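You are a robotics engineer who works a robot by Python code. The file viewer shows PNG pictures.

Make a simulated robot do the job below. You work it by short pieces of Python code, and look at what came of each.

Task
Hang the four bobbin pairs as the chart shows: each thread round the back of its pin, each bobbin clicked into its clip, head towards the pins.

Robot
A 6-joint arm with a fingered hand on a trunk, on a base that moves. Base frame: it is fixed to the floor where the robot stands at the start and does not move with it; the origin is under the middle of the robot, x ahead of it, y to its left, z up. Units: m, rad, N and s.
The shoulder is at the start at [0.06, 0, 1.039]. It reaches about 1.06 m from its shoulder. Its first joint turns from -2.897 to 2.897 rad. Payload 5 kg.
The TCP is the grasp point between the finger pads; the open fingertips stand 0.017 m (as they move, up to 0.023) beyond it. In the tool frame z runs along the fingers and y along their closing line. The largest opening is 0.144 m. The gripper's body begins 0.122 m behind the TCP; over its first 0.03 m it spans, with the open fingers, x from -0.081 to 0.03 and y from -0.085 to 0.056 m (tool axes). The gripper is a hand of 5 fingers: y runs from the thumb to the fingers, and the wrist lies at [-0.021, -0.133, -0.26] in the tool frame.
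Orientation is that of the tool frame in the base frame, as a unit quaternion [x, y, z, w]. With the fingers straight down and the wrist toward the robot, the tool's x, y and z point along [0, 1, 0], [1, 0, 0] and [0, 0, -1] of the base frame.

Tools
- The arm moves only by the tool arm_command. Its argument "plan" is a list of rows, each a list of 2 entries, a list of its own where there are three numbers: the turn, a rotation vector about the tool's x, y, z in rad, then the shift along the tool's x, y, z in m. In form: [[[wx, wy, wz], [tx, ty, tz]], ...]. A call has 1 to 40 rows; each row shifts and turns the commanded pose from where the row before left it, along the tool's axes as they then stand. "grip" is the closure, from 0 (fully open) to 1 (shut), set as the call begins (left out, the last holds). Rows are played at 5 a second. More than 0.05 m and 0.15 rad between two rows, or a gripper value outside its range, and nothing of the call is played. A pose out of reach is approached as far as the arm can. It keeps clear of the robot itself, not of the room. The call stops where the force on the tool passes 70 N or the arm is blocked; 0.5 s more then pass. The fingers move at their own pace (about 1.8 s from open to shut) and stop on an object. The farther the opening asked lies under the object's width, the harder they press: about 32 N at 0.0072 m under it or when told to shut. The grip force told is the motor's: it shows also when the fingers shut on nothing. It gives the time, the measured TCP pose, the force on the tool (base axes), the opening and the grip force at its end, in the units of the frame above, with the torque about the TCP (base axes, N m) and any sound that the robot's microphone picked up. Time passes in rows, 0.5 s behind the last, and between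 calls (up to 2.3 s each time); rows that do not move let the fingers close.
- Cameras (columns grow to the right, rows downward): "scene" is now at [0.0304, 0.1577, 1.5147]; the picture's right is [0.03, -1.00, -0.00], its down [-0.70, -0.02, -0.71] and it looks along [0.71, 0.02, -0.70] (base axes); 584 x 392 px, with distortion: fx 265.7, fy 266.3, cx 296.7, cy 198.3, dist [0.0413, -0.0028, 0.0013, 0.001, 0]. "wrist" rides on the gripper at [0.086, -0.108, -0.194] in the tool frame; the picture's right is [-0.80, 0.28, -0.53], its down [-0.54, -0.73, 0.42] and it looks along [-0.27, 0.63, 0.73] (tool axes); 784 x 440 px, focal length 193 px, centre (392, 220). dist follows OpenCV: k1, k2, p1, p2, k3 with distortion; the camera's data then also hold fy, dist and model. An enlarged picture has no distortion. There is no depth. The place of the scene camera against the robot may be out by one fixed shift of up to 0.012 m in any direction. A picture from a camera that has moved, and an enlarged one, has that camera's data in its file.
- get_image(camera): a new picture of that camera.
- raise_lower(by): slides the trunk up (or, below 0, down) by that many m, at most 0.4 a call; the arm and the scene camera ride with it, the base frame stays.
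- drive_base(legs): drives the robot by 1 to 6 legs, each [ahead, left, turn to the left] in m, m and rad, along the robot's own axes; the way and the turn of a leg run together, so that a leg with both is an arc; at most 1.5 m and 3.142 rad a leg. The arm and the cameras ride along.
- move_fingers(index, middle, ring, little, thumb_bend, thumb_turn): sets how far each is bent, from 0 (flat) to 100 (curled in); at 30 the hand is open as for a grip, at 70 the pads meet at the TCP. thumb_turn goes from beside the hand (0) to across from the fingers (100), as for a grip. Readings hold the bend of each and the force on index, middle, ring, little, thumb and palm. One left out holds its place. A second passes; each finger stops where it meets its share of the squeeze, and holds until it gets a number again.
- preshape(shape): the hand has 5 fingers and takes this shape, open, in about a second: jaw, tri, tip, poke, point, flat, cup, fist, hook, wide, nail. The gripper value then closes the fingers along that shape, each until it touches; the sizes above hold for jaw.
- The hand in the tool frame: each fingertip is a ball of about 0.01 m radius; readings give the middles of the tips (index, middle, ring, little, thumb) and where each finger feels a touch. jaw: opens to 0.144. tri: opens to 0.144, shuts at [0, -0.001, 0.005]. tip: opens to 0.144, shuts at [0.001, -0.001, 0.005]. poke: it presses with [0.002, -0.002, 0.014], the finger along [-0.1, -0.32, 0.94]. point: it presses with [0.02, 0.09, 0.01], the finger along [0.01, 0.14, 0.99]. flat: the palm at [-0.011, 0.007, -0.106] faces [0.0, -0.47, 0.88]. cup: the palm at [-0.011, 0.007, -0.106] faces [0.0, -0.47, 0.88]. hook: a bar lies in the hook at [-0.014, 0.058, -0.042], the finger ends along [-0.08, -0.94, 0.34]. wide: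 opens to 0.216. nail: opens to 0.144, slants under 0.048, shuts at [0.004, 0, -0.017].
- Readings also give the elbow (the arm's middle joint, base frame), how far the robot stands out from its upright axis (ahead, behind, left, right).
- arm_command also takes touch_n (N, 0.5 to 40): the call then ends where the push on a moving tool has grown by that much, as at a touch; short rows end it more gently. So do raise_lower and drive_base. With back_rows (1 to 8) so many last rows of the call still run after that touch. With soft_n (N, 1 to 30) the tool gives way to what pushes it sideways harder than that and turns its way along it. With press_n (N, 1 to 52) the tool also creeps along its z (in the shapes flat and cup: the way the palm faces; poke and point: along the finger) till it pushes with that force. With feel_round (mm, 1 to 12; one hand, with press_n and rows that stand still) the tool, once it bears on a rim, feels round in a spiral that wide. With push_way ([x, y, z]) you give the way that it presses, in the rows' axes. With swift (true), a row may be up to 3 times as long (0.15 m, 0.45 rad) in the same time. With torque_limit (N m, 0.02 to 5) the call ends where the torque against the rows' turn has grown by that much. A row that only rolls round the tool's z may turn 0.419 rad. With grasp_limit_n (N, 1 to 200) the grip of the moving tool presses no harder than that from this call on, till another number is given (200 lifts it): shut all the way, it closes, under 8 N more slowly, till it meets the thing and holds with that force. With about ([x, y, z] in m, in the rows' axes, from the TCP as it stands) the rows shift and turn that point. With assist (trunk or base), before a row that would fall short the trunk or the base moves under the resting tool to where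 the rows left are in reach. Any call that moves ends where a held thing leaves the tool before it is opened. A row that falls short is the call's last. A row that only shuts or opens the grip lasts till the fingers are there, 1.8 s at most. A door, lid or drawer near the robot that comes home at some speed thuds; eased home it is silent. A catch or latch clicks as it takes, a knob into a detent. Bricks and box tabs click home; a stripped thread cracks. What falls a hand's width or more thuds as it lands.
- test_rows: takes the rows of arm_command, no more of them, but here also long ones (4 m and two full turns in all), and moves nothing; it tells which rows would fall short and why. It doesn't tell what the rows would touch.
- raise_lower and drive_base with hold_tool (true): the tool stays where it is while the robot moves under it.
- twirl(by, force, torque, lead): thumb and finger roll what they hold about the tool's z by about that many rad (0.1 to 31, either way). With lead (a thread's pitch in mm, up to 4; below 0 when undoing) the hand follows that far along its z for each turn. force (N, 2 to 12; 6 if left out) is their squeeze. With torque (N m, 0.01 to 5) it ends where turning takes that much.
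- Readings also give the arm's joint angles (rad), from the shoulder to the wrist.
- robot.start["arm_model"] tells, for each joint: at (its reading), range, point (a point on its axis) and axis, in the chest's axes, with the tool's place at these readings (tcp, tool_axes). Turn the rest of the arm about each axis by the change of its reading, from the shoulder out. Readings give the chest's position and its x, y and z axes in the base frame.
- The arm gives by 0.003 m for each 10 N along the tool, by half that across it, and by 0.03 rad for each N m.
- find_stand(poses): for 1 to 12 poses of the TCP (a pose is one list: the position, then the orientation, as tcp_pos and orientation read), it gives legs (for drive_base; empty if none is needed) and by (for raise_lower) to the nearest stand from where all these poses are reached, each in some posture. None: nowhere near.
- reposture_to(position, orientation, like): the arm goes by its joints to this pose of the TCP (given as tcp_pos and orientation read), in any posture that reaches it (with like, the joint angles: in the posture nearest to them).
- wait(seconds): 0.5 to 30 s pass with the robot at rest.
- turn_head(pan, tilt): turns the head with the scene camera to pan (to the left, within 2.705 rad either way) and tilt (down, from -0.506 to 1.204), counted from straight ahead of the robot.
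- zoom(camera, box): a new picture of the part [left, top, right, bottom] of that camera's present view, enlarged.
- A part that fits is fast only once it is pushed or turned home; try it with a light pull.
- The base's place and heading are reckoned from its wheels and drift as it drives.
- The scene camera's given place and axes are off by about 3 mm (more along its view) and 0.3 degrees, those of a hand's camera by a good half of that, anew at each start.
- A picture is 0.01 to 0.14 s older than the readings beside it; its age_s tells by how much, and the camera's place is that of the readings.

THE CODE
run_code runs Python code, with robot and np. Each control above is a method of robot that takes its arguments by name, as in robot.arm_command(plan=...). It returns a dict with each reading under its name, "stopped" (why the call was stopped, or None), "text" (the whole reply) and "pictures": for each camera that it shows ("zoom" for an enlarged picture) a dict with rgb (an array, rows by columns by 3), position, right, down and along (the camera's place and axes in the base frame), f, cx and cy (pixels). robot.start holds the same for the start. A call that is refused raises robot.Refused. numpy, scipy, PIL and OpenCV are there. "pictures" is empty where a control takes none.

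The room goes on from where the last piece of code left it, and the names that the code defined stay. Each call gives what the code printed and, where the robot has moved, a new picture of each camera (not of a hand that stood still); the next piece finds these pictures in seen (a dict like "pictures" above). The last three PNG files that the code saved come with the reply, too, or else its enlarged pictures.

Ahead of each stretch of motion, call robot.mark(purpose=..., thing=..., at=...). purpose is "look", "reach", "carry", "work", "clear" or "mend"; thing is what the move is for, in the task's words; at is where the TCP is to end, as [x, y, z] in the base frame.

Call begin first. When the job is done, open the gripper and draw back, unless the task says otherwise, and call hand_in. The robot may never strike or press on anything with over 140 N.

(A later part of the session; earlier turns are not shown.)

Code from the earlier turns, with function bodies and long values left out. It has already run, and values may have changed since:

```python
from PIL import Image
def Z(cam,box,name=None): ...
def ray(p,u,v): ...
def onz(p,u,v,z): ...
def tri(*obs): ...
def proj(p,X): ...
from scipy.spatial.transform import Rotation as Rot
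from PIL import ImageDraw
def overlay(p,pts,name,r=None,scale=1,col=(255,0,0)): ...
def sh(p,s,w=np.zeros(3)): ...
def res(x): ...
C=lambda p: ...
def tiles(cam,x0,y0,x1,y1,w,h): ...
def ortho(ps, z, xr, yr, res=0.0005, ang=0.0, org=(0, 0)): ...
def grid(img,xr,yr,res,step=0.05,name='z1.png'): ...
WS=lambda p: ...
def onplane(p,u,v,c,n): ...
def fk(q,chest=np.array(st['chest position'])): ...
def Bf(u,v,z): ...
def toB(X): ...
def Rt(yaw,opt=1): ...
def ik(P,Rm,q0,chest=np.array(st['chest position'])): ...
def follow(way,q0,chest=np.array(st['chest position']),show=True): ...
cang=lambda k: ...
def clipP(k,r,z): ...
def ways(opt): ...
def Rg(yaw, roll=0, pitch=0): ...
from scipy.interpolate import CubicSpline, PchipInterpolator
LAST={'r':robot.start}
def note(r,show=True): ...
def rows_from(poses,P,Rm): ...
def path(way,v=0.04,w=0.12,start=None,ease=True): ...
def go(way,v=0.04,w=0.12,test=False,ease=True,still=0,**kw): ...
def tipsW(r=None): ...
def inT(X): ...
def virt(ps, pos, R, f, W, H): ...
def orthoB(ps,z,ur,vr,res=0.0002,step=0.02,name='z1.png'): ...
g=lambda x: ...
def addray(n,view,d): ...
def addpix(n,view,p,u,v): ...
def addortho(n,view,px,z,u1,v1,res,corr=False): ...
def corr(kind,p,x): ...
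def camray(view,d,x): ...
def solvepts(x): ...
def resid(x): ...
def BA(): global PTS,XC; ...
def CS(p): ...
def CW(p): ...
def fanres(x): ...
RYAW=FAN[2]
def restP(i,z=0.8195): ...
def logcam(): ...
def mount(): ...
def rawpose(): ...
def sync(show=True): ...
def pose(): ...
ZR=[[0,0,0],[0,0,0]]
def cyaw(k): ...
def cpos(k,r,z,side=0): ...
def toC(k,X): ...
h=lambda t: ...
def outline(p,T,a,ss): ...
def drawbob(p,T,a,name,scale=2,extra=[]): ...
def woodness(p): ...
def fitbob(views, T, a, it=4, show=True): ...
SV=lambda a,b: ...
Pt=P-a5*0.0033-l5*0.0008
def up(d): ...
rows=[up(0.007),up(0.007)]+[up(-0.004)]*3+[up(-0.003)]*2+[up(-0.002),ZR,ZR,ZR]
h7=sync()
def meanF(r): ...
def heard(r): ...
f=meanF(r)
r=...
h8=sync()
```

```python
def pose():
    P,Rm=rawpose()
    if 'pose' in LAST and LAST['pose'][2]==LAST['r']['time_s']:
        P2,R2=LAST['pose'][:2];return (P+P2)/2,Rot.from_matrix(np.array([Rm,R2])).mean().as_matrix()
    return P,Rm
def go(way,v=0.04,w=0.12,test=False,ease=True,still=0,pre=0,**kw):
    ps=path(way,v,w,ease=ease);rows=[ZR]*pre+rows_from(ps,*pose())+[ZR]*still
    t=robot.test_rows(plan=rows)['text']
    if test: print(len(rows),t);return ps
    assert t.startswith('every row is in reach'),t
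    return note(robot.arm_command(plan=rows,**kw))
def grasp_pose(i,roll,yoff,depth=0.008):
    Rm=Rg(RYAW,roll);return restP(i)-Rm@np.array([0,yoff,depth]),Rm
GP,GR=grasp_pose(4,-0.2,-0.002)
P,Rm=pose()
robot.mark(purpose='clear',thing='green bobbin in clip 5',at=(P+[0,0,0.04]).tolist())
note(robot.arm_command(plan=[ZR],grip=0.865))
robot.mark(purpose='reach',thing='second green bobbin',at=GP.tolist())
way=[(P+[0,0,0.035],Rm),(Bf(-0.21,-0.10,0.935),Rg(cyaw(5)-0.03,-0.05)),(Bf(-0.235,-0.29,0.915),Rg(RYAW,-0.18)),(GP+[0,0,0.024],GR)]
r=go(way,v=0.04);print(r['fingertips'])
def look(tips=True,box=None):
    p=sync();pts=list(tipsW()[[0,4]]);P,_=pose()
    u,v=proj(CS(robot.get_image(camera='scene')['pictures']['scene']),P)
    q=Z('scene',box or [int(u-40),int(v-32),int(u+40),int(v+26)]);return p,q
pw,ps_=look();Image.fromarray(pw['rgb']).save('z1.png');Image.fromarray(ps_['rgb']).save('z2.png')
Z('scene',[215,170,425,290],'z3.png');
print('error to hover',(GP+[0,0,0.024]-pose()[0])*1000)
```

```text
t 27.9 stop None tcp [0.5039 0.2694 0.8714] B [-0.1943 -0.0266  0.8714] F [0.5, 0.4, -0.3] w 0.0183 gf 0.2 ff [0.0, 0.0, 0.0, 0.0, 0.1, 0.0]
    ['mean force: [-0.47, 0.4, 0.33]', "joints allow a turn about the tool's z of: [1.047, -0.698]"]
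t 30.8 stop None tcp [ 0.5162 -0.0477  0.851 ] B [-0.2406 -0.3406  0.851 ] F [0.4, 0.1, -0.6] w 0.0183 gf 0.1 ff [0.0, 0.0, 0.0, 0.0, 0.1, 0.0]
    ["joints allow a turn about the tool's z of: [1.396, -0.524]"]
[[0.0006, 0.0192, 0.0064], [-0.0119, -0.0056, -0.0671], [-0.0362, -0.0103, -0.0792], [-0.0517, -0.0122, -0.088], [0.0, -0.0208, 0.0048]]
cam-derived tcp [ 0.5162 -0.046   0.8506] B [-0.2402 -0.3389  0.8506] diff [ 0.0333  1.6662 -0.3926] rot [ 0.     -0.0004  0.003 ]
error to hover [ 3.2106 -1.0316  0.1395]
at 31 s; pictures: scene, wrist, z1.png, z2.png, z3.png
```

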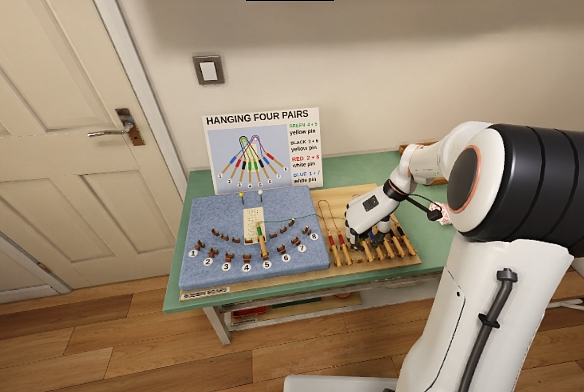

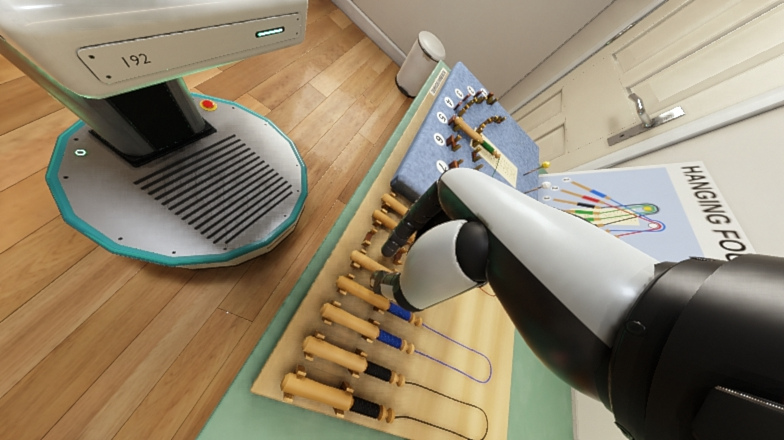

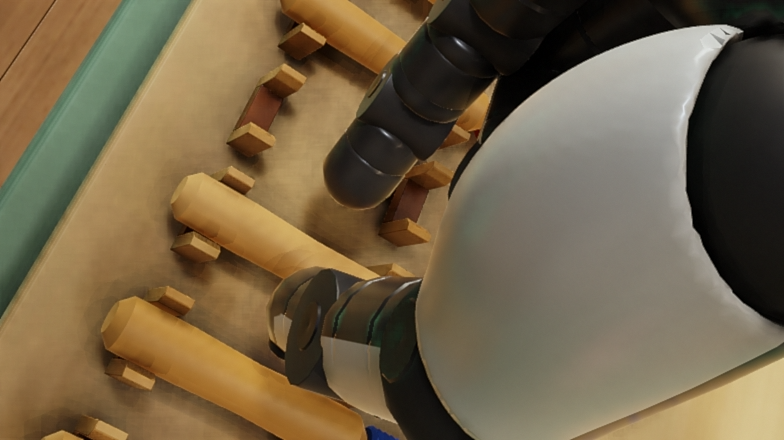

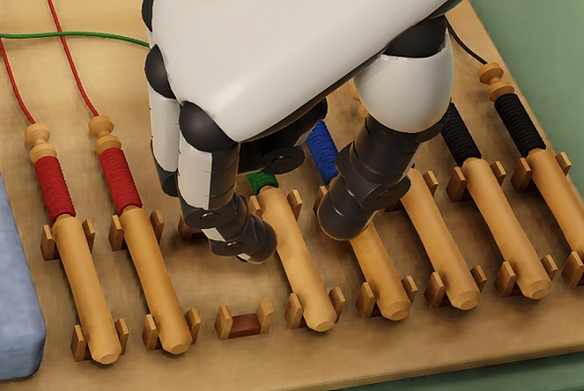

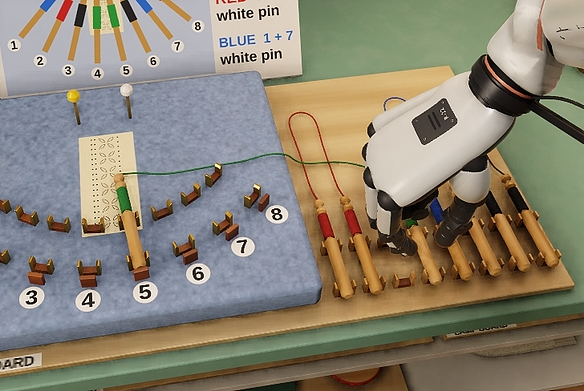

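```python
r=go([(GP+[0,0,0.014],GR),(GP,GR)],v=0.004,ease=False,touch_n=5)
sync();print('error',(GP-pose()[0])*1000)
if max(r['finger forces'])<6 and abs(GP-pose()[0]).max()<0.004:
    r=note(robot.arm_command(plan=[ZR],grip=1.0,grasp_limit_n=12));print(r['fingertips'])
pw,ps_=look();Image.fromarray(pw['rgb']).save('z1.png');Image.fromarray(ps_['rgb']).save('z2.png')
```

```text
t 32.9 stop stopped in row 7: the force on the tool changed by as much as was asked; the commanded pose now lies on the row's line, as far along as the tool got tcp [ 0.5214 -0.0483  0.831 ] B [-0.2356 -0.3421  0.831 ] F [-0.1, 0.3, -0.6] w 0.0192 gf 0.0 ff [0.4, 0.1, 0.0, 0.0, 0.6, 0.0]
    ['touch: [[0.0051, 0.022, 0.0179], -, -, -, [0.0052, -0.0286, 0.012]]', "joints allow a turn about the tool's z of: [1.396, -0.524]", "stopped in row 7: the force on the tool changed by as much as was asked; the commanded pose now lies on the row's line, as far along as the tool got"]
cam-derived tcp [ 0.5208 -0.0485  0.8301] B [-0.2362 -0.3422  0.8301] diff [-0.5801 -0.2182 -0.8789] rot [-0.0003  0.001   0.0001]
error [-1.6827  0.5106 -3.6174]
t 34.9 stop None tcp [ 0.5215 -0.0482  0.8312] B [-0.2354 -0.342   0.8312] F [1.7, -2.2, -0.1] w 0.0096 gf 12.4 ff [8.3, 0.0, 0.0, 0.0, 10.4, 0.0]
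    ['mean force: [0.19, -0.29, 0.44]', 'touch: [[0.0008, 0.0057, 0.0071], -, -, -, [0.0, -0.0064, 0.0073]]', "joints allow a turn about the tool's z of: [1.396, -0.524]"]
[[0.0012, 0.0137, 0.0049], [-0.0116, -0.0039, -0.0826], [-0.036, -0.0072, -0.0935], [-0.051, -0.0081, -0.0994], [0.0005, -0.0147, 0.004]]
cam-derived tcp [ 0.5209 -0.0484  0.8303] B [-0.236  -0.3421  0.8303] diff [-0.5929 -0.1656 -0.8729] rot [-0.002   0.0019  0.0016]
at 35 s; pictures: scene, wrist, z1.png, z2.png
```

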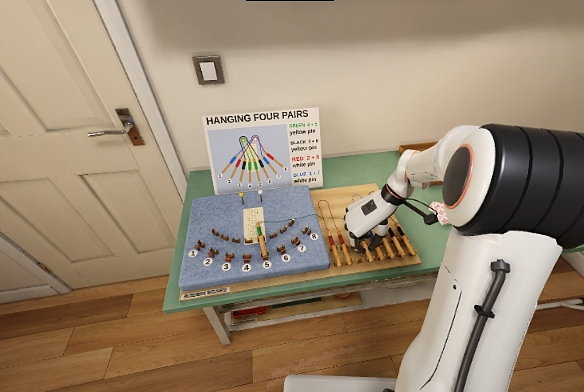

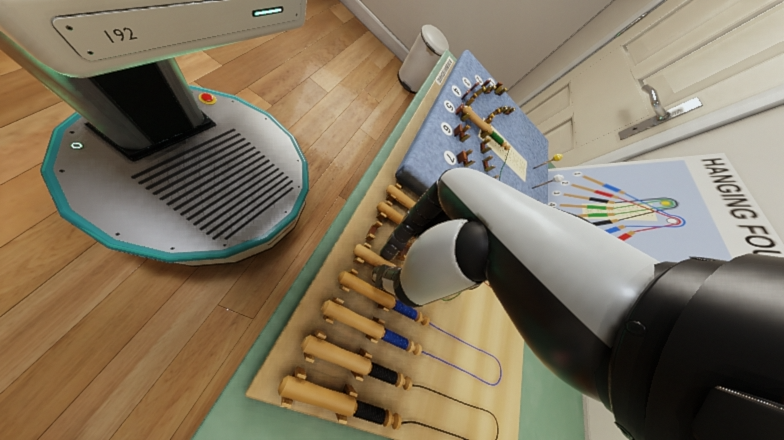

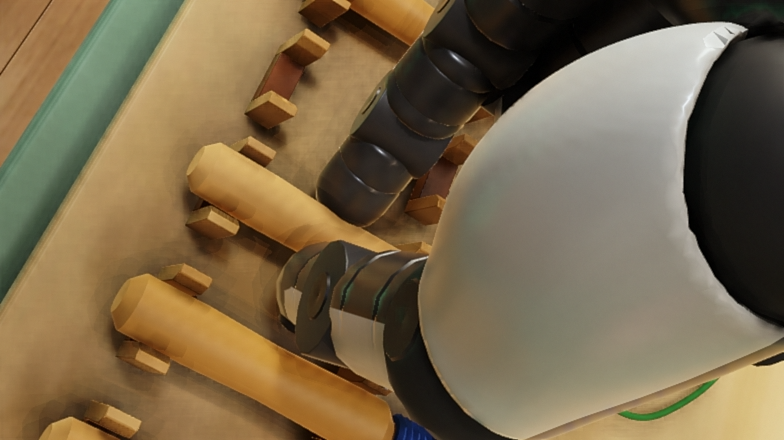

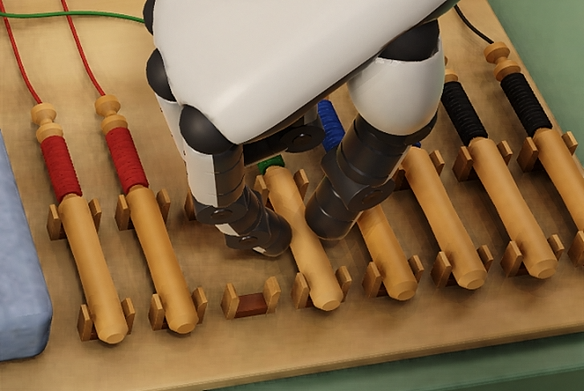

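```python
from scipy.linalg import solveh_banded
PINS={'Y':np.array([0.0017,0.030]),'W':np.array([0.0016,-0.0345])}
def simrope(X0,headpath,L,Lg=0.021,mu=0.7,dt=0.002,settle=0.6,snap=None):
    # board frame, z counted from the pillow top; X[0] fixed, X[-1] follows headpath (0.2 s a row)
    X=X0.copy();N=len(X);h=L/(N-1);V=np.zeros_like(X);EI=Lg**3*9.81;w=np.ones(N);w[[0,-1]]=0
    hp=np.array([X0[-1]]+list(headpath));T=0.2*(len(hp)-1);out=[];r=0.001;mind=[]
    for k in range(int((T+settle)/dt)):
        t=min((k+1)*dt/0.2,len(hp)-1);i=min(int(t),len(hp)-2);H=hp[i]+(hp[i+1]-hp[i])*(t-i)
        Y=X+0.004*V;c=(Y[:-2]-2*Y[1:-1]+Y[2:])*EI/h**4;F=np.zeros_like(X);F[:-2]-=c;F[1:-1]+=2*c;F[2:]-=c;F[:,2]-=9.81;F-=2.0*V
        Q=X+dt*(V+dt*F)*w[:,None];Q[-1]=H;nrm=np.zeros(N)
        for it in range(3):
            onp=(Q[:,1]>-0.214)&(Q[:,0]<0.066)
            side=onp&(X[:,2]<-0.002)
            Q[side&(X[:,1]<=-0.2139),1]=-0.214;Q[side&(X[:,0]>=0.0659),0]=0.066
            gz=np.where(onp&~side,r,-0.039);pen=np.maximum(gz-Q[:,2],0)*w;Q[:,2]+=pen
            d=(Q-X)[:,:2];dn=np.linalg.norm(d,axis=1)+1e-12;Q[:,:2]-=d*(np.minimum(mu*pen,dn)/dn)[:,None]
            for p in PINS.values():
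                d=Q[:,:2]-p;dn=np.linalg.norm(d,axis=1);m=(dn<0.005)&(Q[:,2]<0.049)&(w>0);Q[m,:2]+=d[m]*((0.005-dn[m])/dn[m])[:,None]
                d=Q-np.r_[p,0.049];dn=np.linalg.norm(d,axis=1);m=(dn<0.009)&(w>0);Q[m]+=d[m]*((0.009-dn[m])/dn[m])[:,None]
            e=np.diff(Q,axis=0);l=np.linalg.norm(e,axis=1);e/=l[:,None]
            ab=np.zeros((2,N-1));ab[1]=w[:-1]+w[1:]+1e-5;ab[0,1:]=-w[1:-1]*(e[:-1]*e[1:]).sum(1)
            lam=solveh_banded(ab,l-h,check_finite=False);g=lam[:,None]*e;Q[:-1]+=g*w[:-1,None];Q[1:]-=g*w[1:,None]
        V=(Q-X)/dt;X=Q
        if k%(snap or 200)==0: out.append(X.copy())
    return X,out
def resample(pts,n):
    pts=np.array(pts,float);s_=np.r_[0,np.cumsum(np.linalg.norm(np.diff(pts,axis=0),axis=1))];f=PchipInterpolator(s_,pts);d=f(np.linspace(0,s_[-1],500))
    s_=np.r_[0,np.cumsum(np.linalg.norm(np.diff(d,axis=0),axis=1))];return np.stack([np.interp(np.linspace(0,s_[-1],n),s_,d[:,j]) for j in range(3)],1),s_[-1]
def winding(X,p):
    a=np.unwrap(np.arctan2(X[:,1]-p[1],X[:,0]-p[0]));return np.degrees(a[-1]-a[0])
def plotsim(runs,name='z1.png'):
    ims=[]
    for X,out,hp in runs:
        im=Image.new('RGB',(520,420),(255,255,255));d=ImageDraw.Draw(im);f=lambda p:(200-p[1]*1100,130-p[0]*1100)
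        d.rectangle([f((0.066,0.208)),f((-0.29,-0.214))],outline=(0,0,200))
        for k in range(1,9):
            for rr in(0.17,0.224):
                u,v=f(toB(cpos(k,rr,0)));d.ellipse([u-10,v-10,u+10,v+10],outline=(150,100,0))
        for Y in out:d.line([f(p) for p in Y],fill=(200,200,200))
        d.line([f(p) for p in hp],fill=(255,0,0));d.line([f(p) for p in X],fill=(0,130,0),width=3)
        for p in PINS.values():u,v=f(p);d.ellipse([u-3,v-3,u+3,v+3],fill=(0,0,0))
        d.text((5,5),'Y %.0f W %.0f'%(winding(X,PINS['Y']),winding(X,PINS['W'])),fill=(0,0,0));ims.append(np.array(im))
    while len(ims)%3: ims.append(ims[0]*0+255)
    Image.fromarray(np.vstack([np.hstack(ims[i:i+3]) for i in range(0,len(ims),3)])).save(name)
def headpath(start,pts,v=0.033):
    d,Ln=resample([start]+list(pts),200);n=int(Ln/v)+2;return resample(d,n)[0][1:]
def headB(k,z=0.012): return np.r_[toB(cpos(k,0.104,0))[:2],z]
X0,L0=resample([headB(5),(-0.10,-0.06,0.001),(-0.10,-0.15,0.001),(-0.09,-0.214,0.002),(-0.09,-0.27,-0.035),(-0.10,-0.32,-0.039),(-0.145,-0.345,-0.028)],61);print(L0)
X0=simrope(X0,[X0[-1]],0.39)[0]
cands=[[(-0.14,-0.31,0.10),(-0.09,-0.16,0.25),(0.0,-0.01,0.28),(0.06,0.01,0.21),(0.05,0.08,0.13),(-0.04,0.08,0.08),headB(4,0.045),headB(4)],
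[(-0.14,-0.31,0.09),(-0.10,-0.14,0.16),(-0.02,-0.01,0.16),(0.06,0.01,0.12),(0.06,0.08,0.09),(-0.04,0.08,0.08),headB(4,0.045),headB(4)],
[(-0.14,-0.31,0.09),(-0.10,-0.14,0.20),(-0.02,0.0,0.22),(0.07,0.02,0.15),(0.07,0.10,0.09),(-0.03,0.11,0.07),headB(4,0.045),headB(4)]]
import time;t0=time.time();runs=[]
for c in cands:
    hp=headpath(X0[-1],c);X,out=simrope(X0,hp,0.39);runs.append((X,out,hp))
plotsim(runs);print(time.time()-t0)
```

```text
0.37613530186722505
10.509930849075317
at 35 s; pictures: z1.png
```

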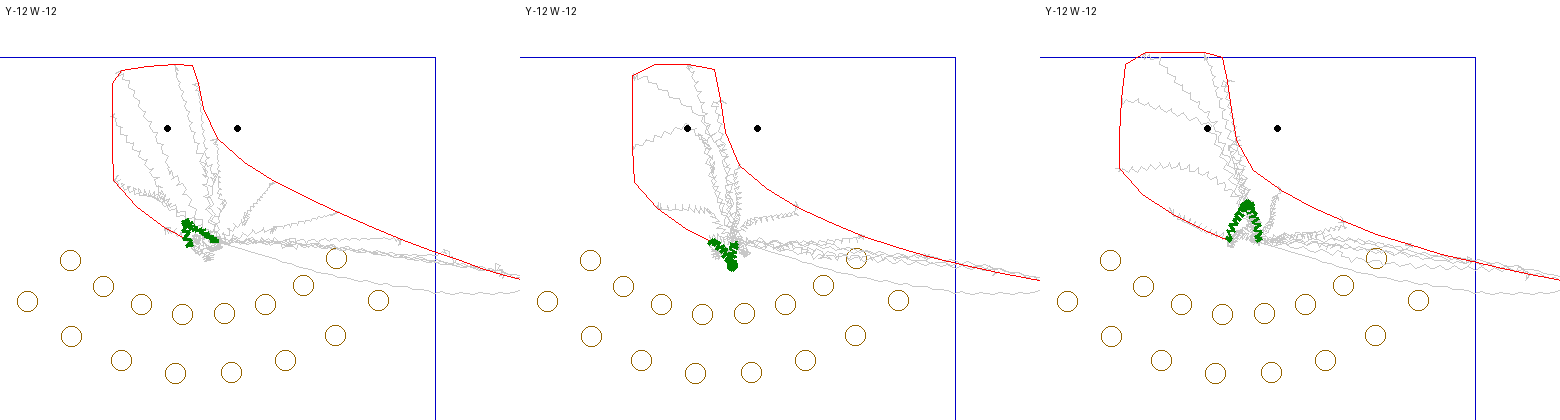

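```python
X0,L0=resample([headB(5),(-0.10,-0.06,0.001),(-0.10,-0.15,0.001),(-0.09,-0.214,0.002),(-0.09,-0.27,-0.035),(-0.10,-0.32,-0.039),(-0.145,-0.345,-0.028)],41)
X0=simrope(X0,[X0[-1]],0.39,dt=0.0015)[0]
runs=[]
for mu,Lg in((0.7,0.021),(0.35,0.021)):
  for c in cands:
    hp=headpath(X0[-1],c);X,out=simrope(X0,hp,0.39,mu=mu,Lg=Lg,dt=0.0015);runs.append((X,out,hp))
plotsim(runs)
```

```text
at 35 s; pictures: z1.png
```

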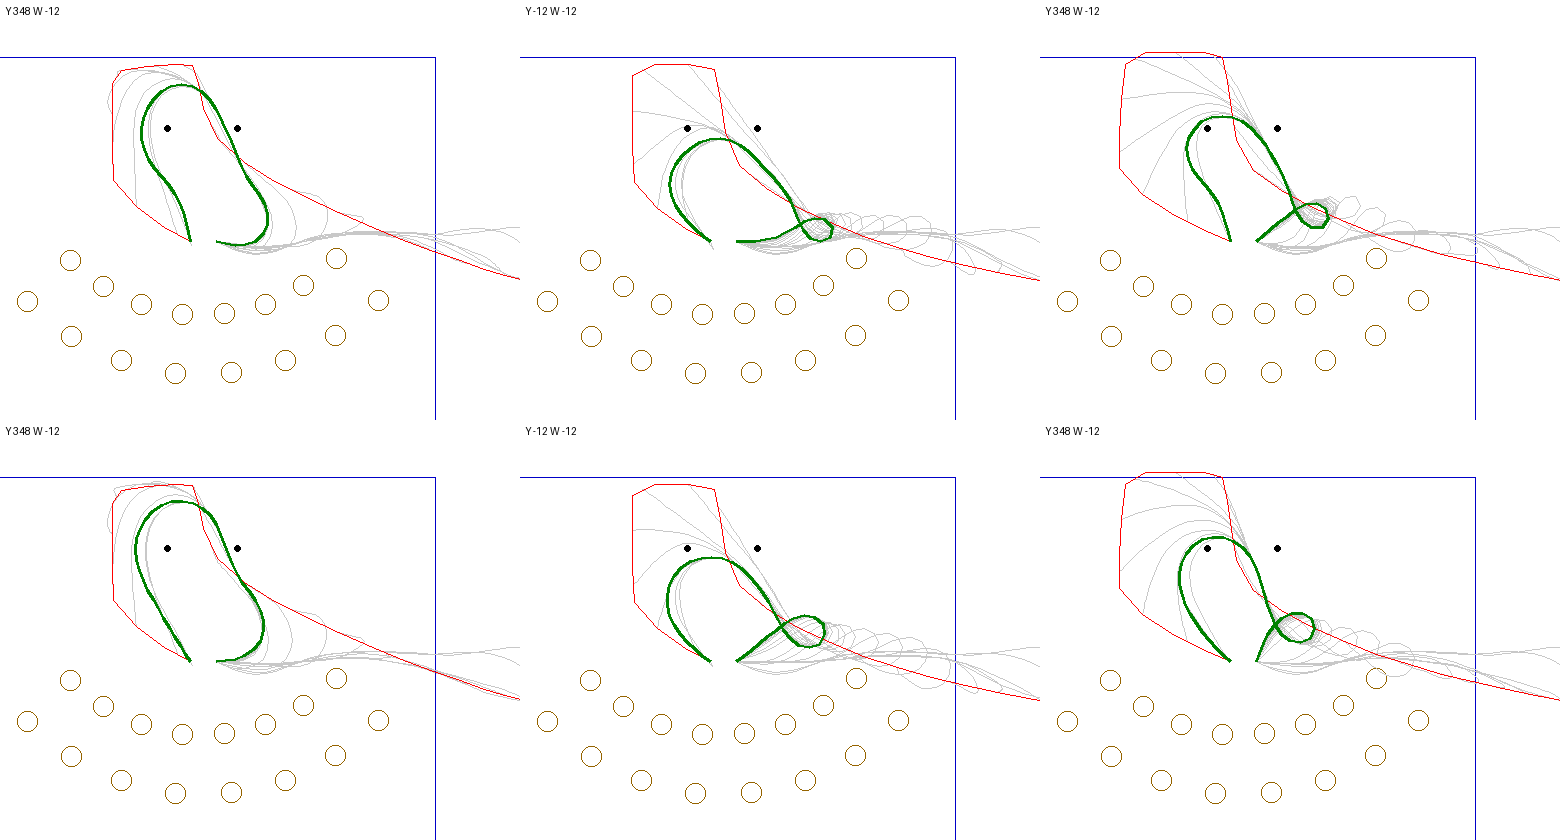

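```python
cands=[[(-0.14,-0.31,0.10),(-0.10,-0.17,0.27),(-0.03,-0.01,0.32),(0.06,0.01,0.24),(0.065,0.04,0.16),(0.03,0.085,0.11),(-0.05,0.07,0.07),headB(4,0.045),headB(4)],
[(-0.14,-0.31,0.10),(-0.10,-0.17,0.27),(-0.04,0.0,0.31),(0.045,0.01,0.22),(0.05,0.05,0.15),(0.01,0.10,0.10),(-0.07,0.08,0.07),headB(4,0.045),headB(4)]]
runs=[]
for c in cands:
  for mu,Lg in((0.8,0.015),(0.6,0.021),(0.3,0.027)):
    hp=headpath(X0[-1],c);X,out=simrope(X0,hp,0.39,mu=mu,Lg=Lg,dt=0.001);runs.append((X,out,hp))
plotsim(runs)
```

```text
at 35 s; pictures: z1.png
```

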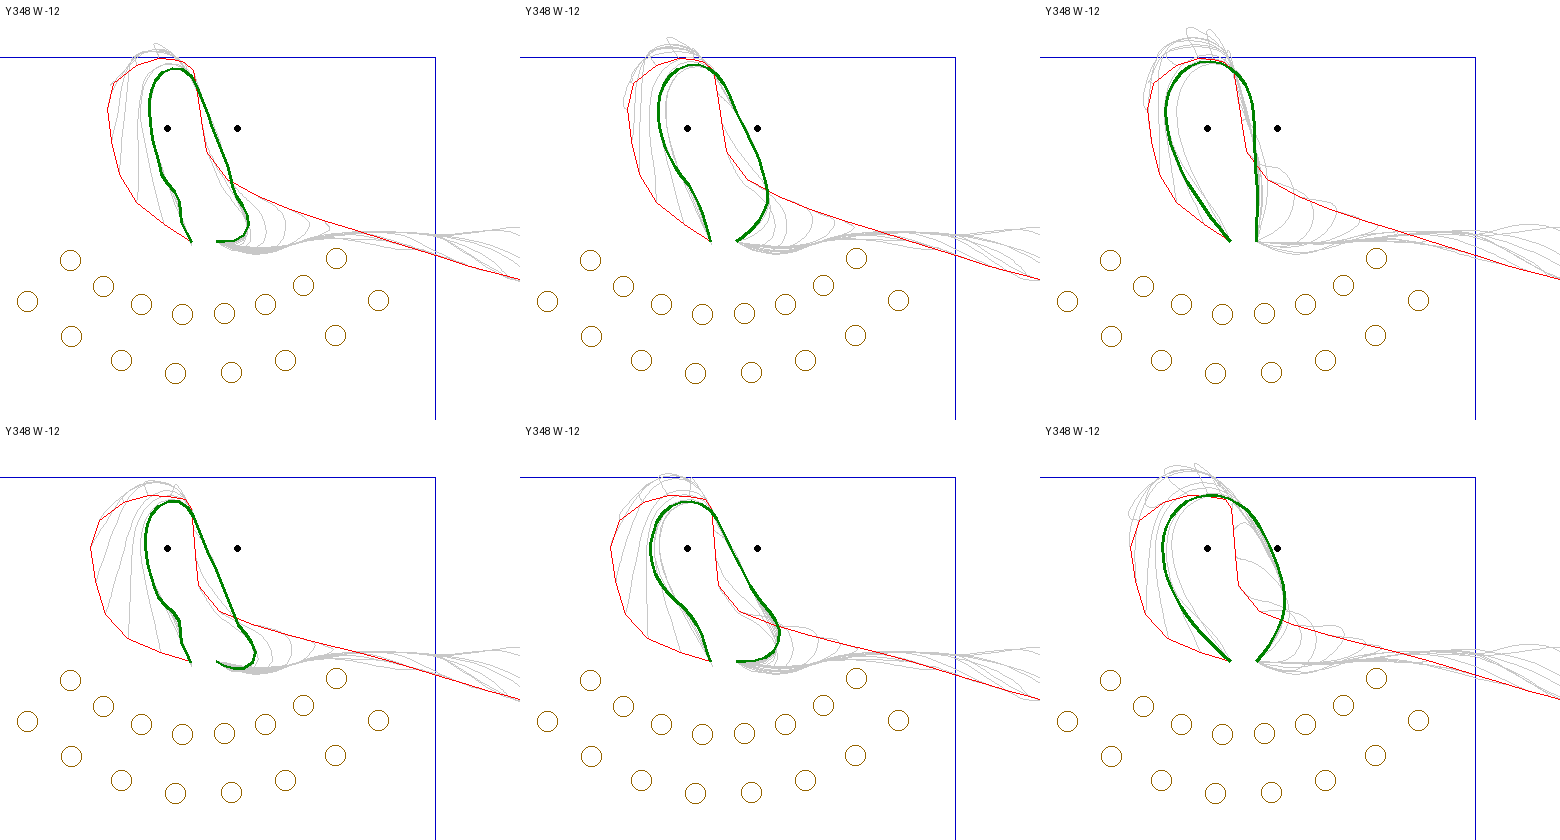

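```python
cands=[[(-0.14,-0.31,0.10),(-0.10,-0.17,0.27),(-0.04,0.0,0.32),(0.04,0.01,0.24),(0.045,0.06,0.17),(0.0,0.14,0.11),(-0.07,0.12,0.07),headB(4,0.045),headB(4)],
[(-0.14,-0.31,0.10),(-0.10,-0.17,0.27),(-0.04,0.0,0.32),(0.045,0.01,0.23),(0.045,0.05,0.16),(-0.02,0.11,0.12),(-0.11,0.10,0.09),(-0.12,0.04,0.06),headB(4,0.045),headB(4)]]
runs=[]
for c in cands:
  for mu,Lg in((0.8,0.015),(0.6,0.021),(0.3,0.027)):
    hp=headpath(X0[-1],c);X,out=simrope(X0,hp,0.39,mu=mu,Lg=Lg,dt=0.001);runs.append((X,out,hp))
plotsim(runs)
```

```text
at 35 s; pictures: z1.png
```

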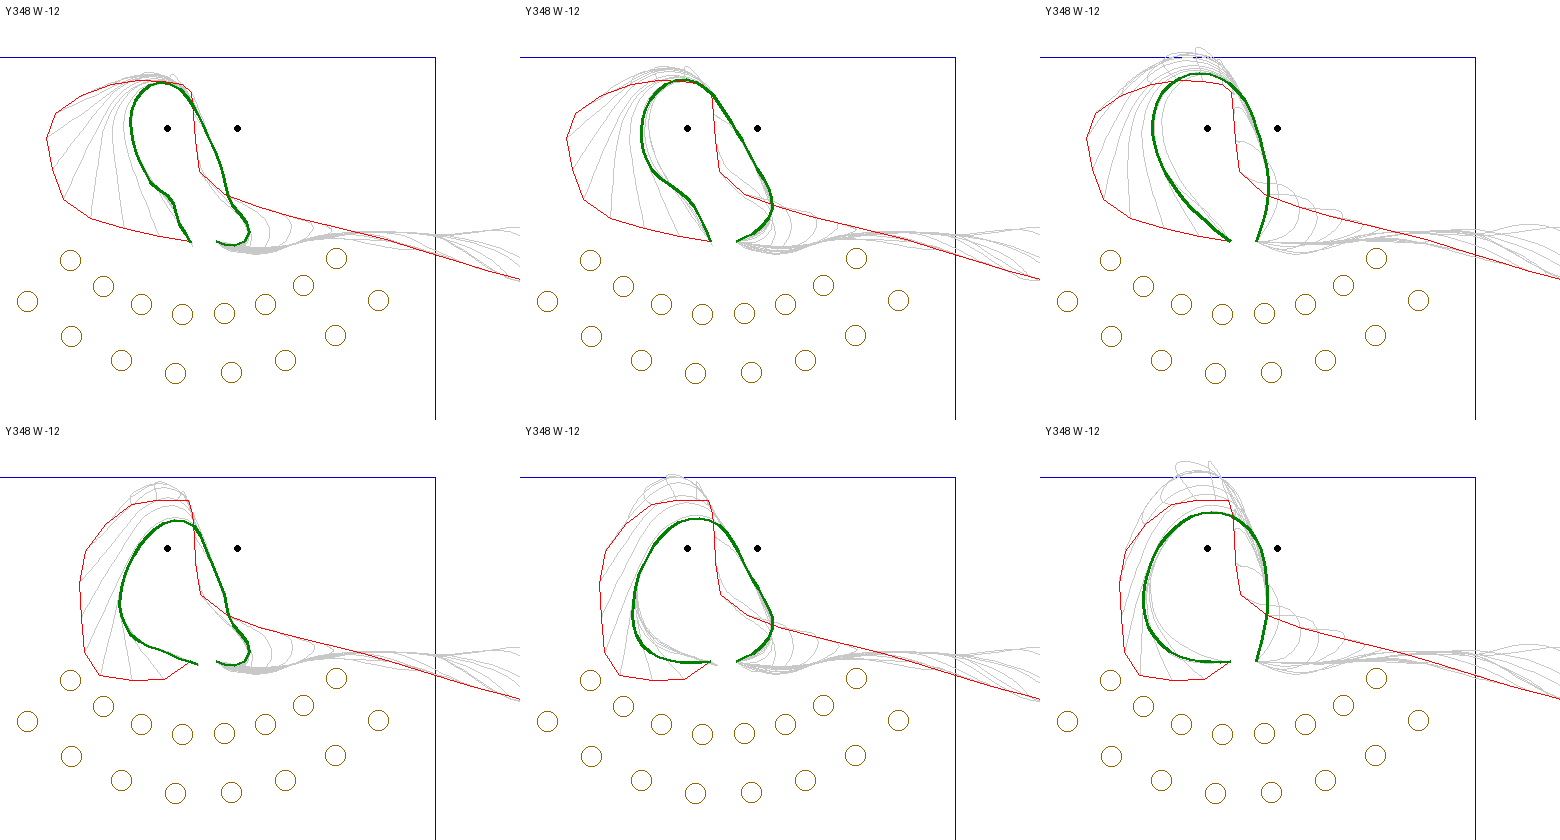

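```python
ZP=0.8475;HEAD=np.array([-0.091,0,0.011])
def byhead(uvH,Rm): return (Bf(uvH[0],uvH[1],ZP+uvH[2])-Rm@HEAD,Rm)
P,Rm=pose()
way=[(P+[0,0,0.03],Rm),byhead((-0.14,-0.315,0.10),Rg(RYAW,-0.19)),byhead((-0.10,-0.17,0.27),Rg(RYAW,-0.15)),byhead((-0.04,0.0,0.32),Rg(RYAW-0.04,-0.08)),byhead((0.045,0.01,0.23),Rg(RYAW-0.08,-0.05))]
ps=go(way,v=0.033,test=True)
hA=cpos(5,0.104,0.86);print('max span',max(np.linalg.norm(P+Rm@HEAD-hA) for P,Rm in ps))
robot.mark(purpose='carry',thing='second green bobbin, its thread round the yellow pin, to clip 4',at=cpos(4,0.195,0.87).tolist())
r=go(way,v=0.033)
sync()
Z('scene',[190,150,340,280],'z1.png');Z('wrist',[330,220,560,400],'z2.png');
```

```text
23 every row is in reach
fingertips at the last pose, as now bent (base frame): [[0.638, 0.354, 1.081], [0.652, 0.343, 1.17], [0.676, 0.343, 1.18], [0.692, 0.344, 1.187], [0.642, 0.326, 1.083]]
max span 0.3334557896238133
t 36.0 stop stopped in row 4: the held thing left the tool; the commanded pose is now the measured one tcp [ 0.5212 -0.0442  0.8787] B [-0.235  -0.338   0.8787] F [0.2, 0.5, 0.6] w 0.0001 gf 3.4 ff [0.0, 0.0, 0.0, 0.0, 0.0, 0.0]
    ["joints allow a turn about the tool's z of: [1.396, -0.524]", 'stopped in row 4: the held thing left the tool; the commanded pose is now the measured one']
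cam-derived tcp [ 0.5212 -0.0453  0.8774] B [-0.2352 -0.3391  0.8774] diff [ 0.0293 -1.1162 -1.3011] rot [-0.0035 -0.0003  0.0004]
at 36 s; pictures: scene, wrist, z1.png, z2.png
```

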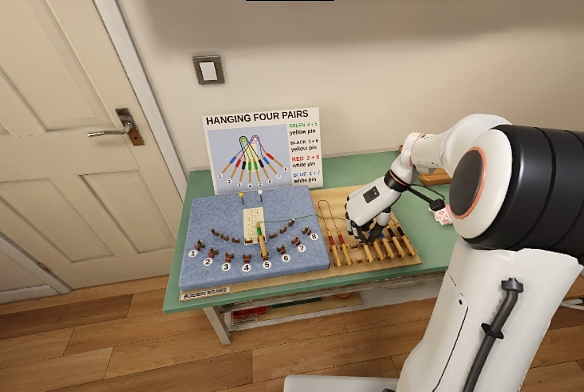

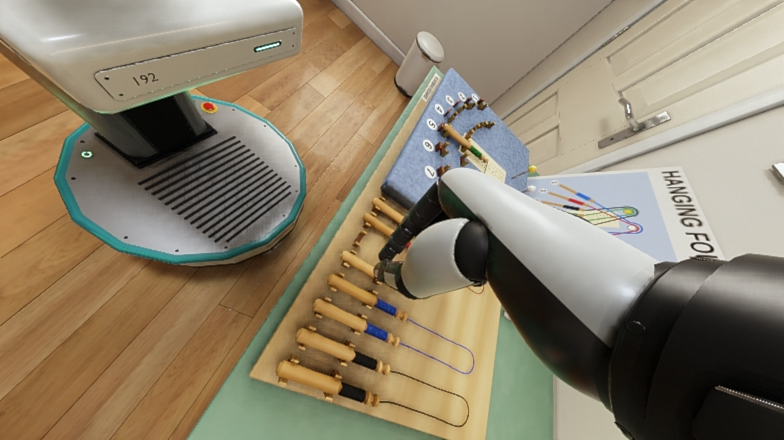

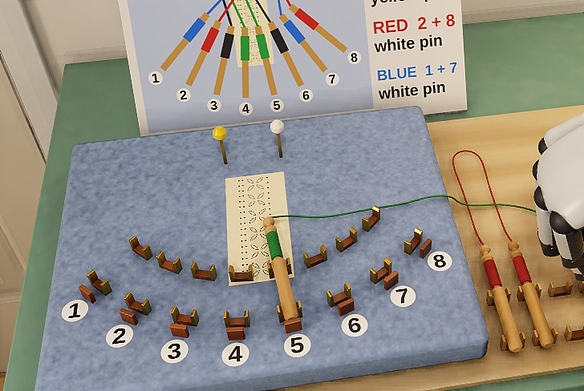

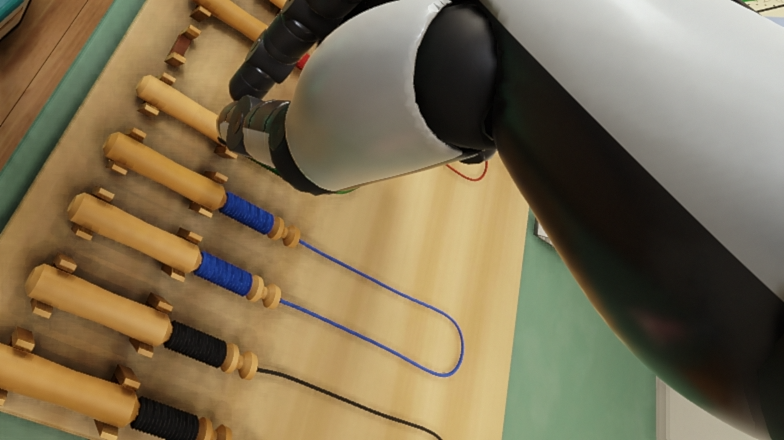

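```python
pw,ps_=look()
aR=np.array([np.cos(RYAW),np.sin(RYAW),0]);lR=np.array([-np.sin(RYAW),np.cos(RYAW),0])
drawbob(CW(pw),restP(4)-aR*0.0388,aR,'z1.png',1);drawbob(CS(ps_),restP(4)-aR*0.0388,aR,'z2.png',1)
GP,GR=grasp_pose(4,-0.03,-0.0025,0.008)
robot.mark(purpose='mend',thing='second green bobbin, gripped deeper',at=GP.tolist())
r=go([(GP+[0,0,0.022],GR)],v=0.008,w=0.04,grip=0.893);print(r['fingertips'])
sync();print('error to hover',(GP+[0,0,0.022]-pose()[0])*1000)
```

```text
cam-derived tcp [ 0.5212 -0.0453  0.8774] B [-0.2352 -0.3391  0.8774] diff [ 0.0293 -1.1162 -1.3011] rot [-0.0035 -0.0003  0.0004]
t 37.6 stop None tcp [ 0.5189 -0.05    0.8487] B [-0.2383 -0.3433  0.8487] F [0.4, 0.3, -0.2] w 0.0159 gf 0.1 ff [0.0, 0.0, 0.0, 0.0, 0.0, 0.0]
    ["joints allow a turn about the tool's z of: [1.745, -0.175]"]
[[0.0017, 0.0172, 0.0054], [-0.0128, -0.0047, -0.0653], [-0.0359, -0.0096, -0.0787], [-0.0508, -0.0105, -0.088], [-0.0002, -0.019, 0.0045]]
cam-derived tcp [ 0.5181 -0.0495  0.8491] B [-0.239  -0.3427  0.8491] diff [-0.7575  0.5291  0.4068] rot [-0.0004  0.0006  0.0007]
error to hover [1.0587 1.0408 0.518 ]
at 38 s; pictures: scene, wrist, z1.png, z2.png
```

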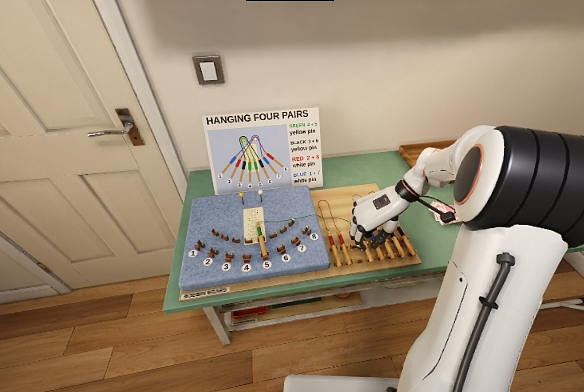

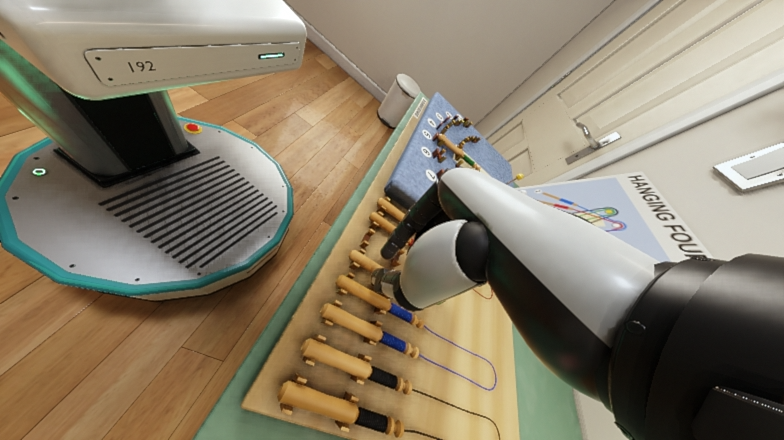

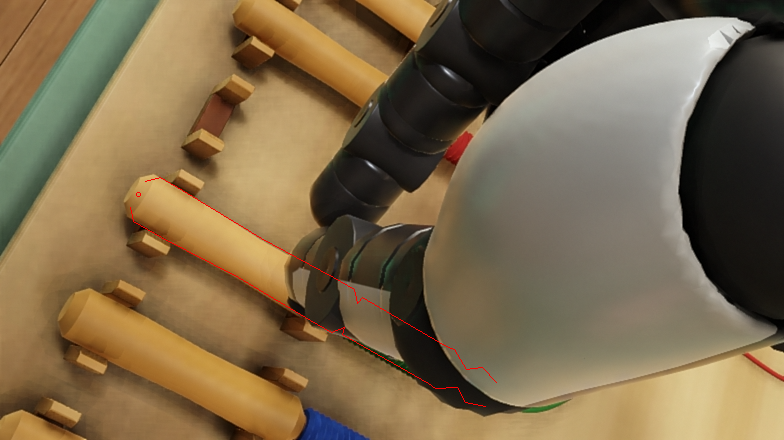

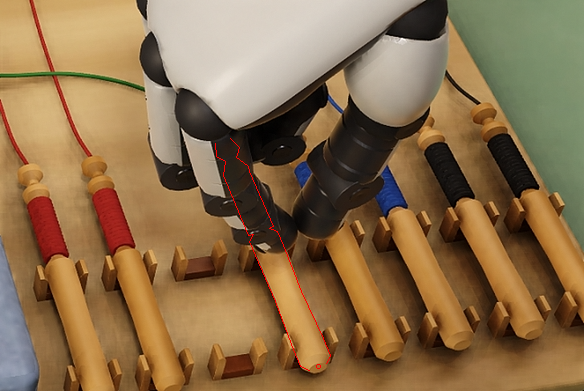

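```python
P,Rm=pose()
rows=rows_from([(GP+[0,0,z],GR) for z in(0.017,0.012,0.008,0.0055,0.0035,0.002,0.0005,-0.0005)],P,Rm)
r=note(robot.arm_command(plan=rows,touch_n=8));print(r['fingertips'])
pw,ps_=look();print('error',(GP-pose()[0])*1000);Image.fromarray(pw['rgb']).save('z1.png');Image.fromarray(ps_['rgb']).save('z2.png')
```

```text
t 39.6 stop None tcp [ 0.5215 -0.049   0.8269] B [-0.2356 -0.3428  0.8269] F [0.7, 1.1, 2.9] w 0.0141 gf 0.0 ff [0.0, 0.1, 0.1, 0.0, 4.5, 0.1]
    ['touch: [-, -, -, -, [0.0015, -0.0207, 0.0059]]', "joints allow a turn about the tool's z of: [3.491, -0.175]"]
[[0.0017, 0.0172, 0.0054], [-0.0128, -0.0047, -0.0653], [-0.0359, -0.0096, -0.0787], [-0.0508, -0.0105, -0.088], [0.0008, -0.0187, 0.0053]]
cam-derived tcp [ 0.5202 -0.0486  0.8273] B [-0.2368 -0.3421  0.8273] diff [-1.3288  0.4279  0.3694] rot [-0.0043 -0.0002  0.0007]
error [-1.2557  0.0914  0.3367]
at 40 s; pictures: scene, wrist, z1.png, z2.png
```

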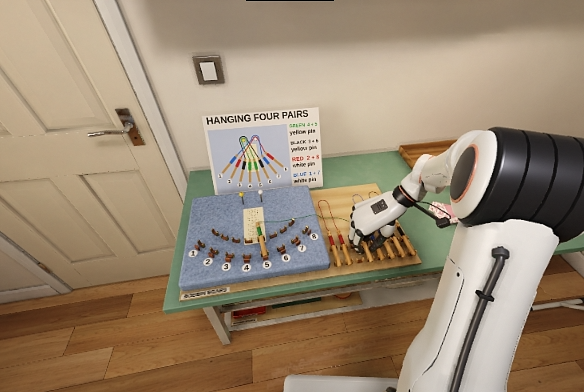

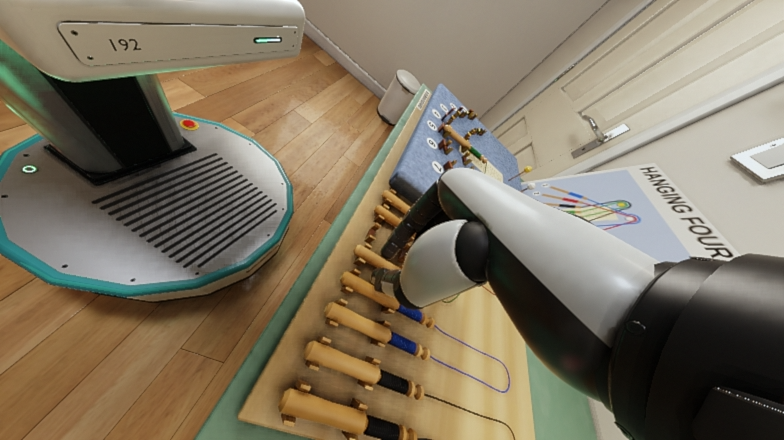

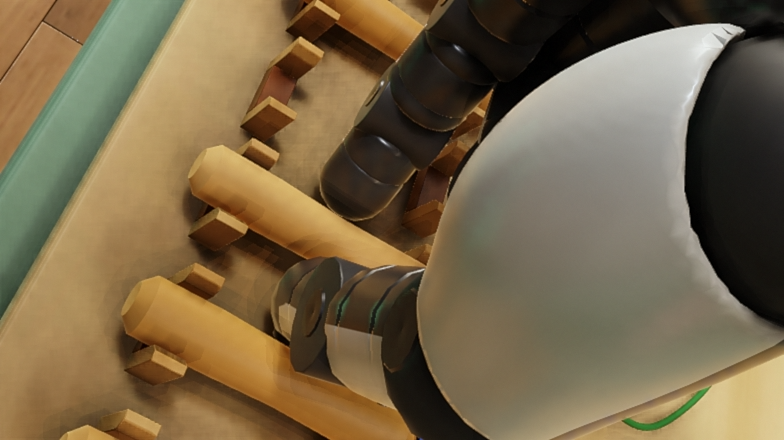

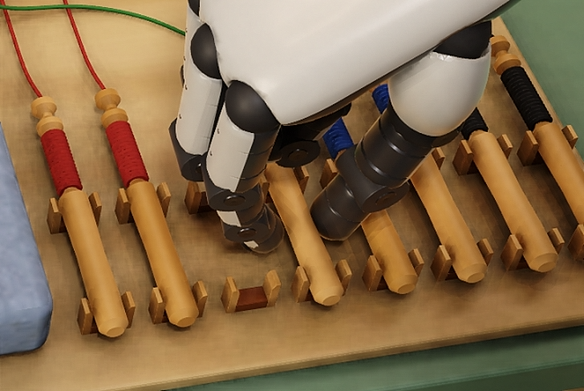

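```python
r=note(robot.arm_command(plan=[ZR],grip=1.0,grasp_limit_n=12));print(r['fingertips'])
sync();P,Rm=pose()
robot.mark(purpose='carry',thing='second green bobbin, its thread round the yellow pin, to clip 4',at=cpos(4,0.195,0.87).tolist())
r=note(robot.arm_command(plan=[up(0.003),up(0.005),up(0.009),up(0.013)]));print(r['fingertips'])
pw,ps_=look();Image.fromarray(pw['rgb']).save('z1.png');Image.fromarray(ps_['rgb']).save('z2.png')
```

```text
t 40.9 stop None tcp [ 0.5219 -0.0493  0.8265] B [-0.2352 -0.3432  0.8265] F [0.9, 0.2, 2.2] w 0.0065 gf 12.0 ff [12.9, 0.0, 0.0, 0.0, 13.0, 0.0]
    ['mean force: [0.15, -0.09, 2.19]', 'touch: [[0.0019, 0.0057, 0.0081], -, -, -, [0.0002, -0.0081, 0.0048]]', "joints allow a turn about the tool's z of: [3.491, -0.175]"]
[[0.0017, 0.0118, 0.0057], [-0.0116, -0.0051, -0.075], [-0.0361, -0.0084, -0.0866], [-0.0513, -0.0097, -0.0942], [0.0001, -0.0165, 0.0046]]
cam-derived tcp [ 0.5215 -0.0488  0.8271] B [-0.2355 -0.3426  0.8271] diff [-0.3907  0.5493  0.5841] rot [-0.0023  0.0009  0.0002]
t 42.3 stop None tcp [ 0.5205 -0.0484  0.8572] B [-0.2365 -0.342   0.8572] F [-0.1, 0.0, 1.4] w 0.0065 gf 12.3 ff [12.1, 0.0, 0.1, 0.0, 12.2, 0.0]
    ['touch: [[0.0028, 0.0049, 0.0057], -, -, -, [0.0001, -0.0081, 0.0054]]', "joints allow a turn about the tool's z of: [1.571, -0.175]"]
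[[0.0017, 0.0118, 0.0057], [-0.011, -0.003, -0.0829], [-0.0357, -0.0059, -0.0925], [-0.0525, -0.008, -0.1006], [0.0001, -0.0165, 0.0046]]
cam-derived tcp [ 0.5221 -0.0478  0.8572] B [-0.2348 -0.3417  0.8572] diff [1.5743 0.5926 0.0458] rot [-0.001  -0.0007  0.0034]
at 42 s; pictures: scene, wrist, z1.png, z2.png
```

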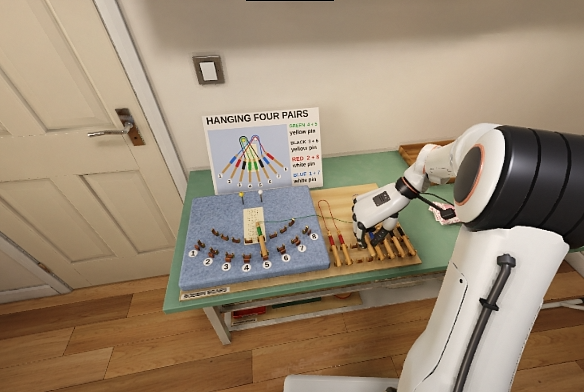

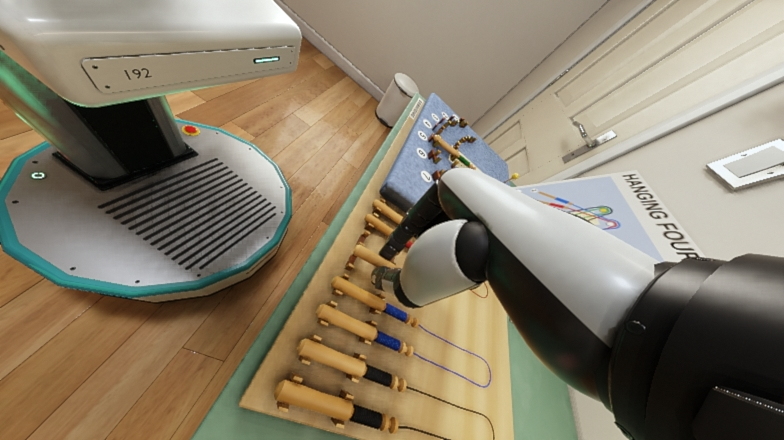

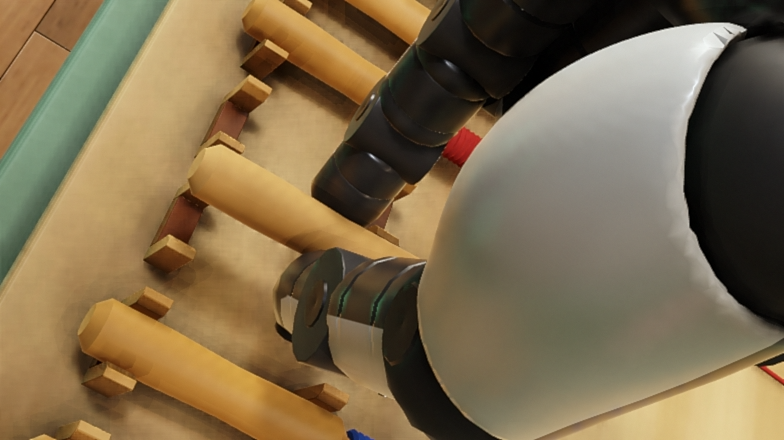

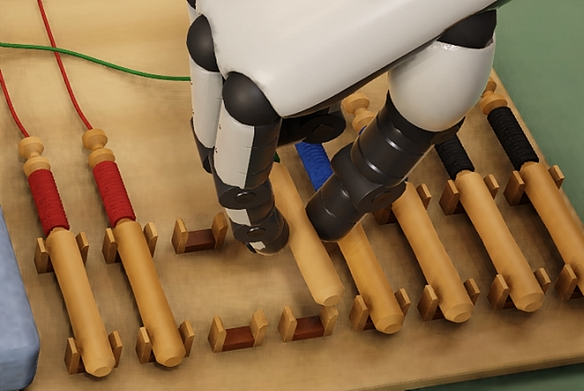

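```python
HEAD=np.array([-0.091,-0.001,0.008])
way=[byhead((-0.14,-0.315,0.10),Rg(RYAW,-0.03)),byhead((-0.10,-0.17,0.27),Rg(RYAW,-0.03)),byhead((-0.04,0.0,0.32),Rg(RYAW-0.04,-0.02)),byhead((0.045,0.01,0.23),Rg(RYAW-0.08,0))]
r=go(way,v=0.033)
sync()
Z('scene',[190,150,340,280],'z1.png');Z('wrist',[330,220,560,400],'z2.png');
```

```text
t 47.5 stop None tcp [0.641  0.3401 1.0856] B [-0.0465  0.0177  1.0856] F [-0.1, -0.2, 0.4] w 0.0066 gf 12.4 ff [12.4, 0.1, 0.0, 0.0, 12.5, 0.0]
    ['touch: [[0.0023, 0.0054, 0.0055], -, -, -, [0.0003, -0.0081, 0.0056]]', "joints allow a turn about the tool's z of: [2.967, -0.349]"]
cam-derived tcp [0.6416 0.3403 1.0843] B [-0.0459  0.0177  1.0843] diff [ 0.6341  0.1559 -1.2543] rot [-0.0009  0.      0.0002]
at 48 s; pictures: scene, wrist, z1.png, z2.png
```

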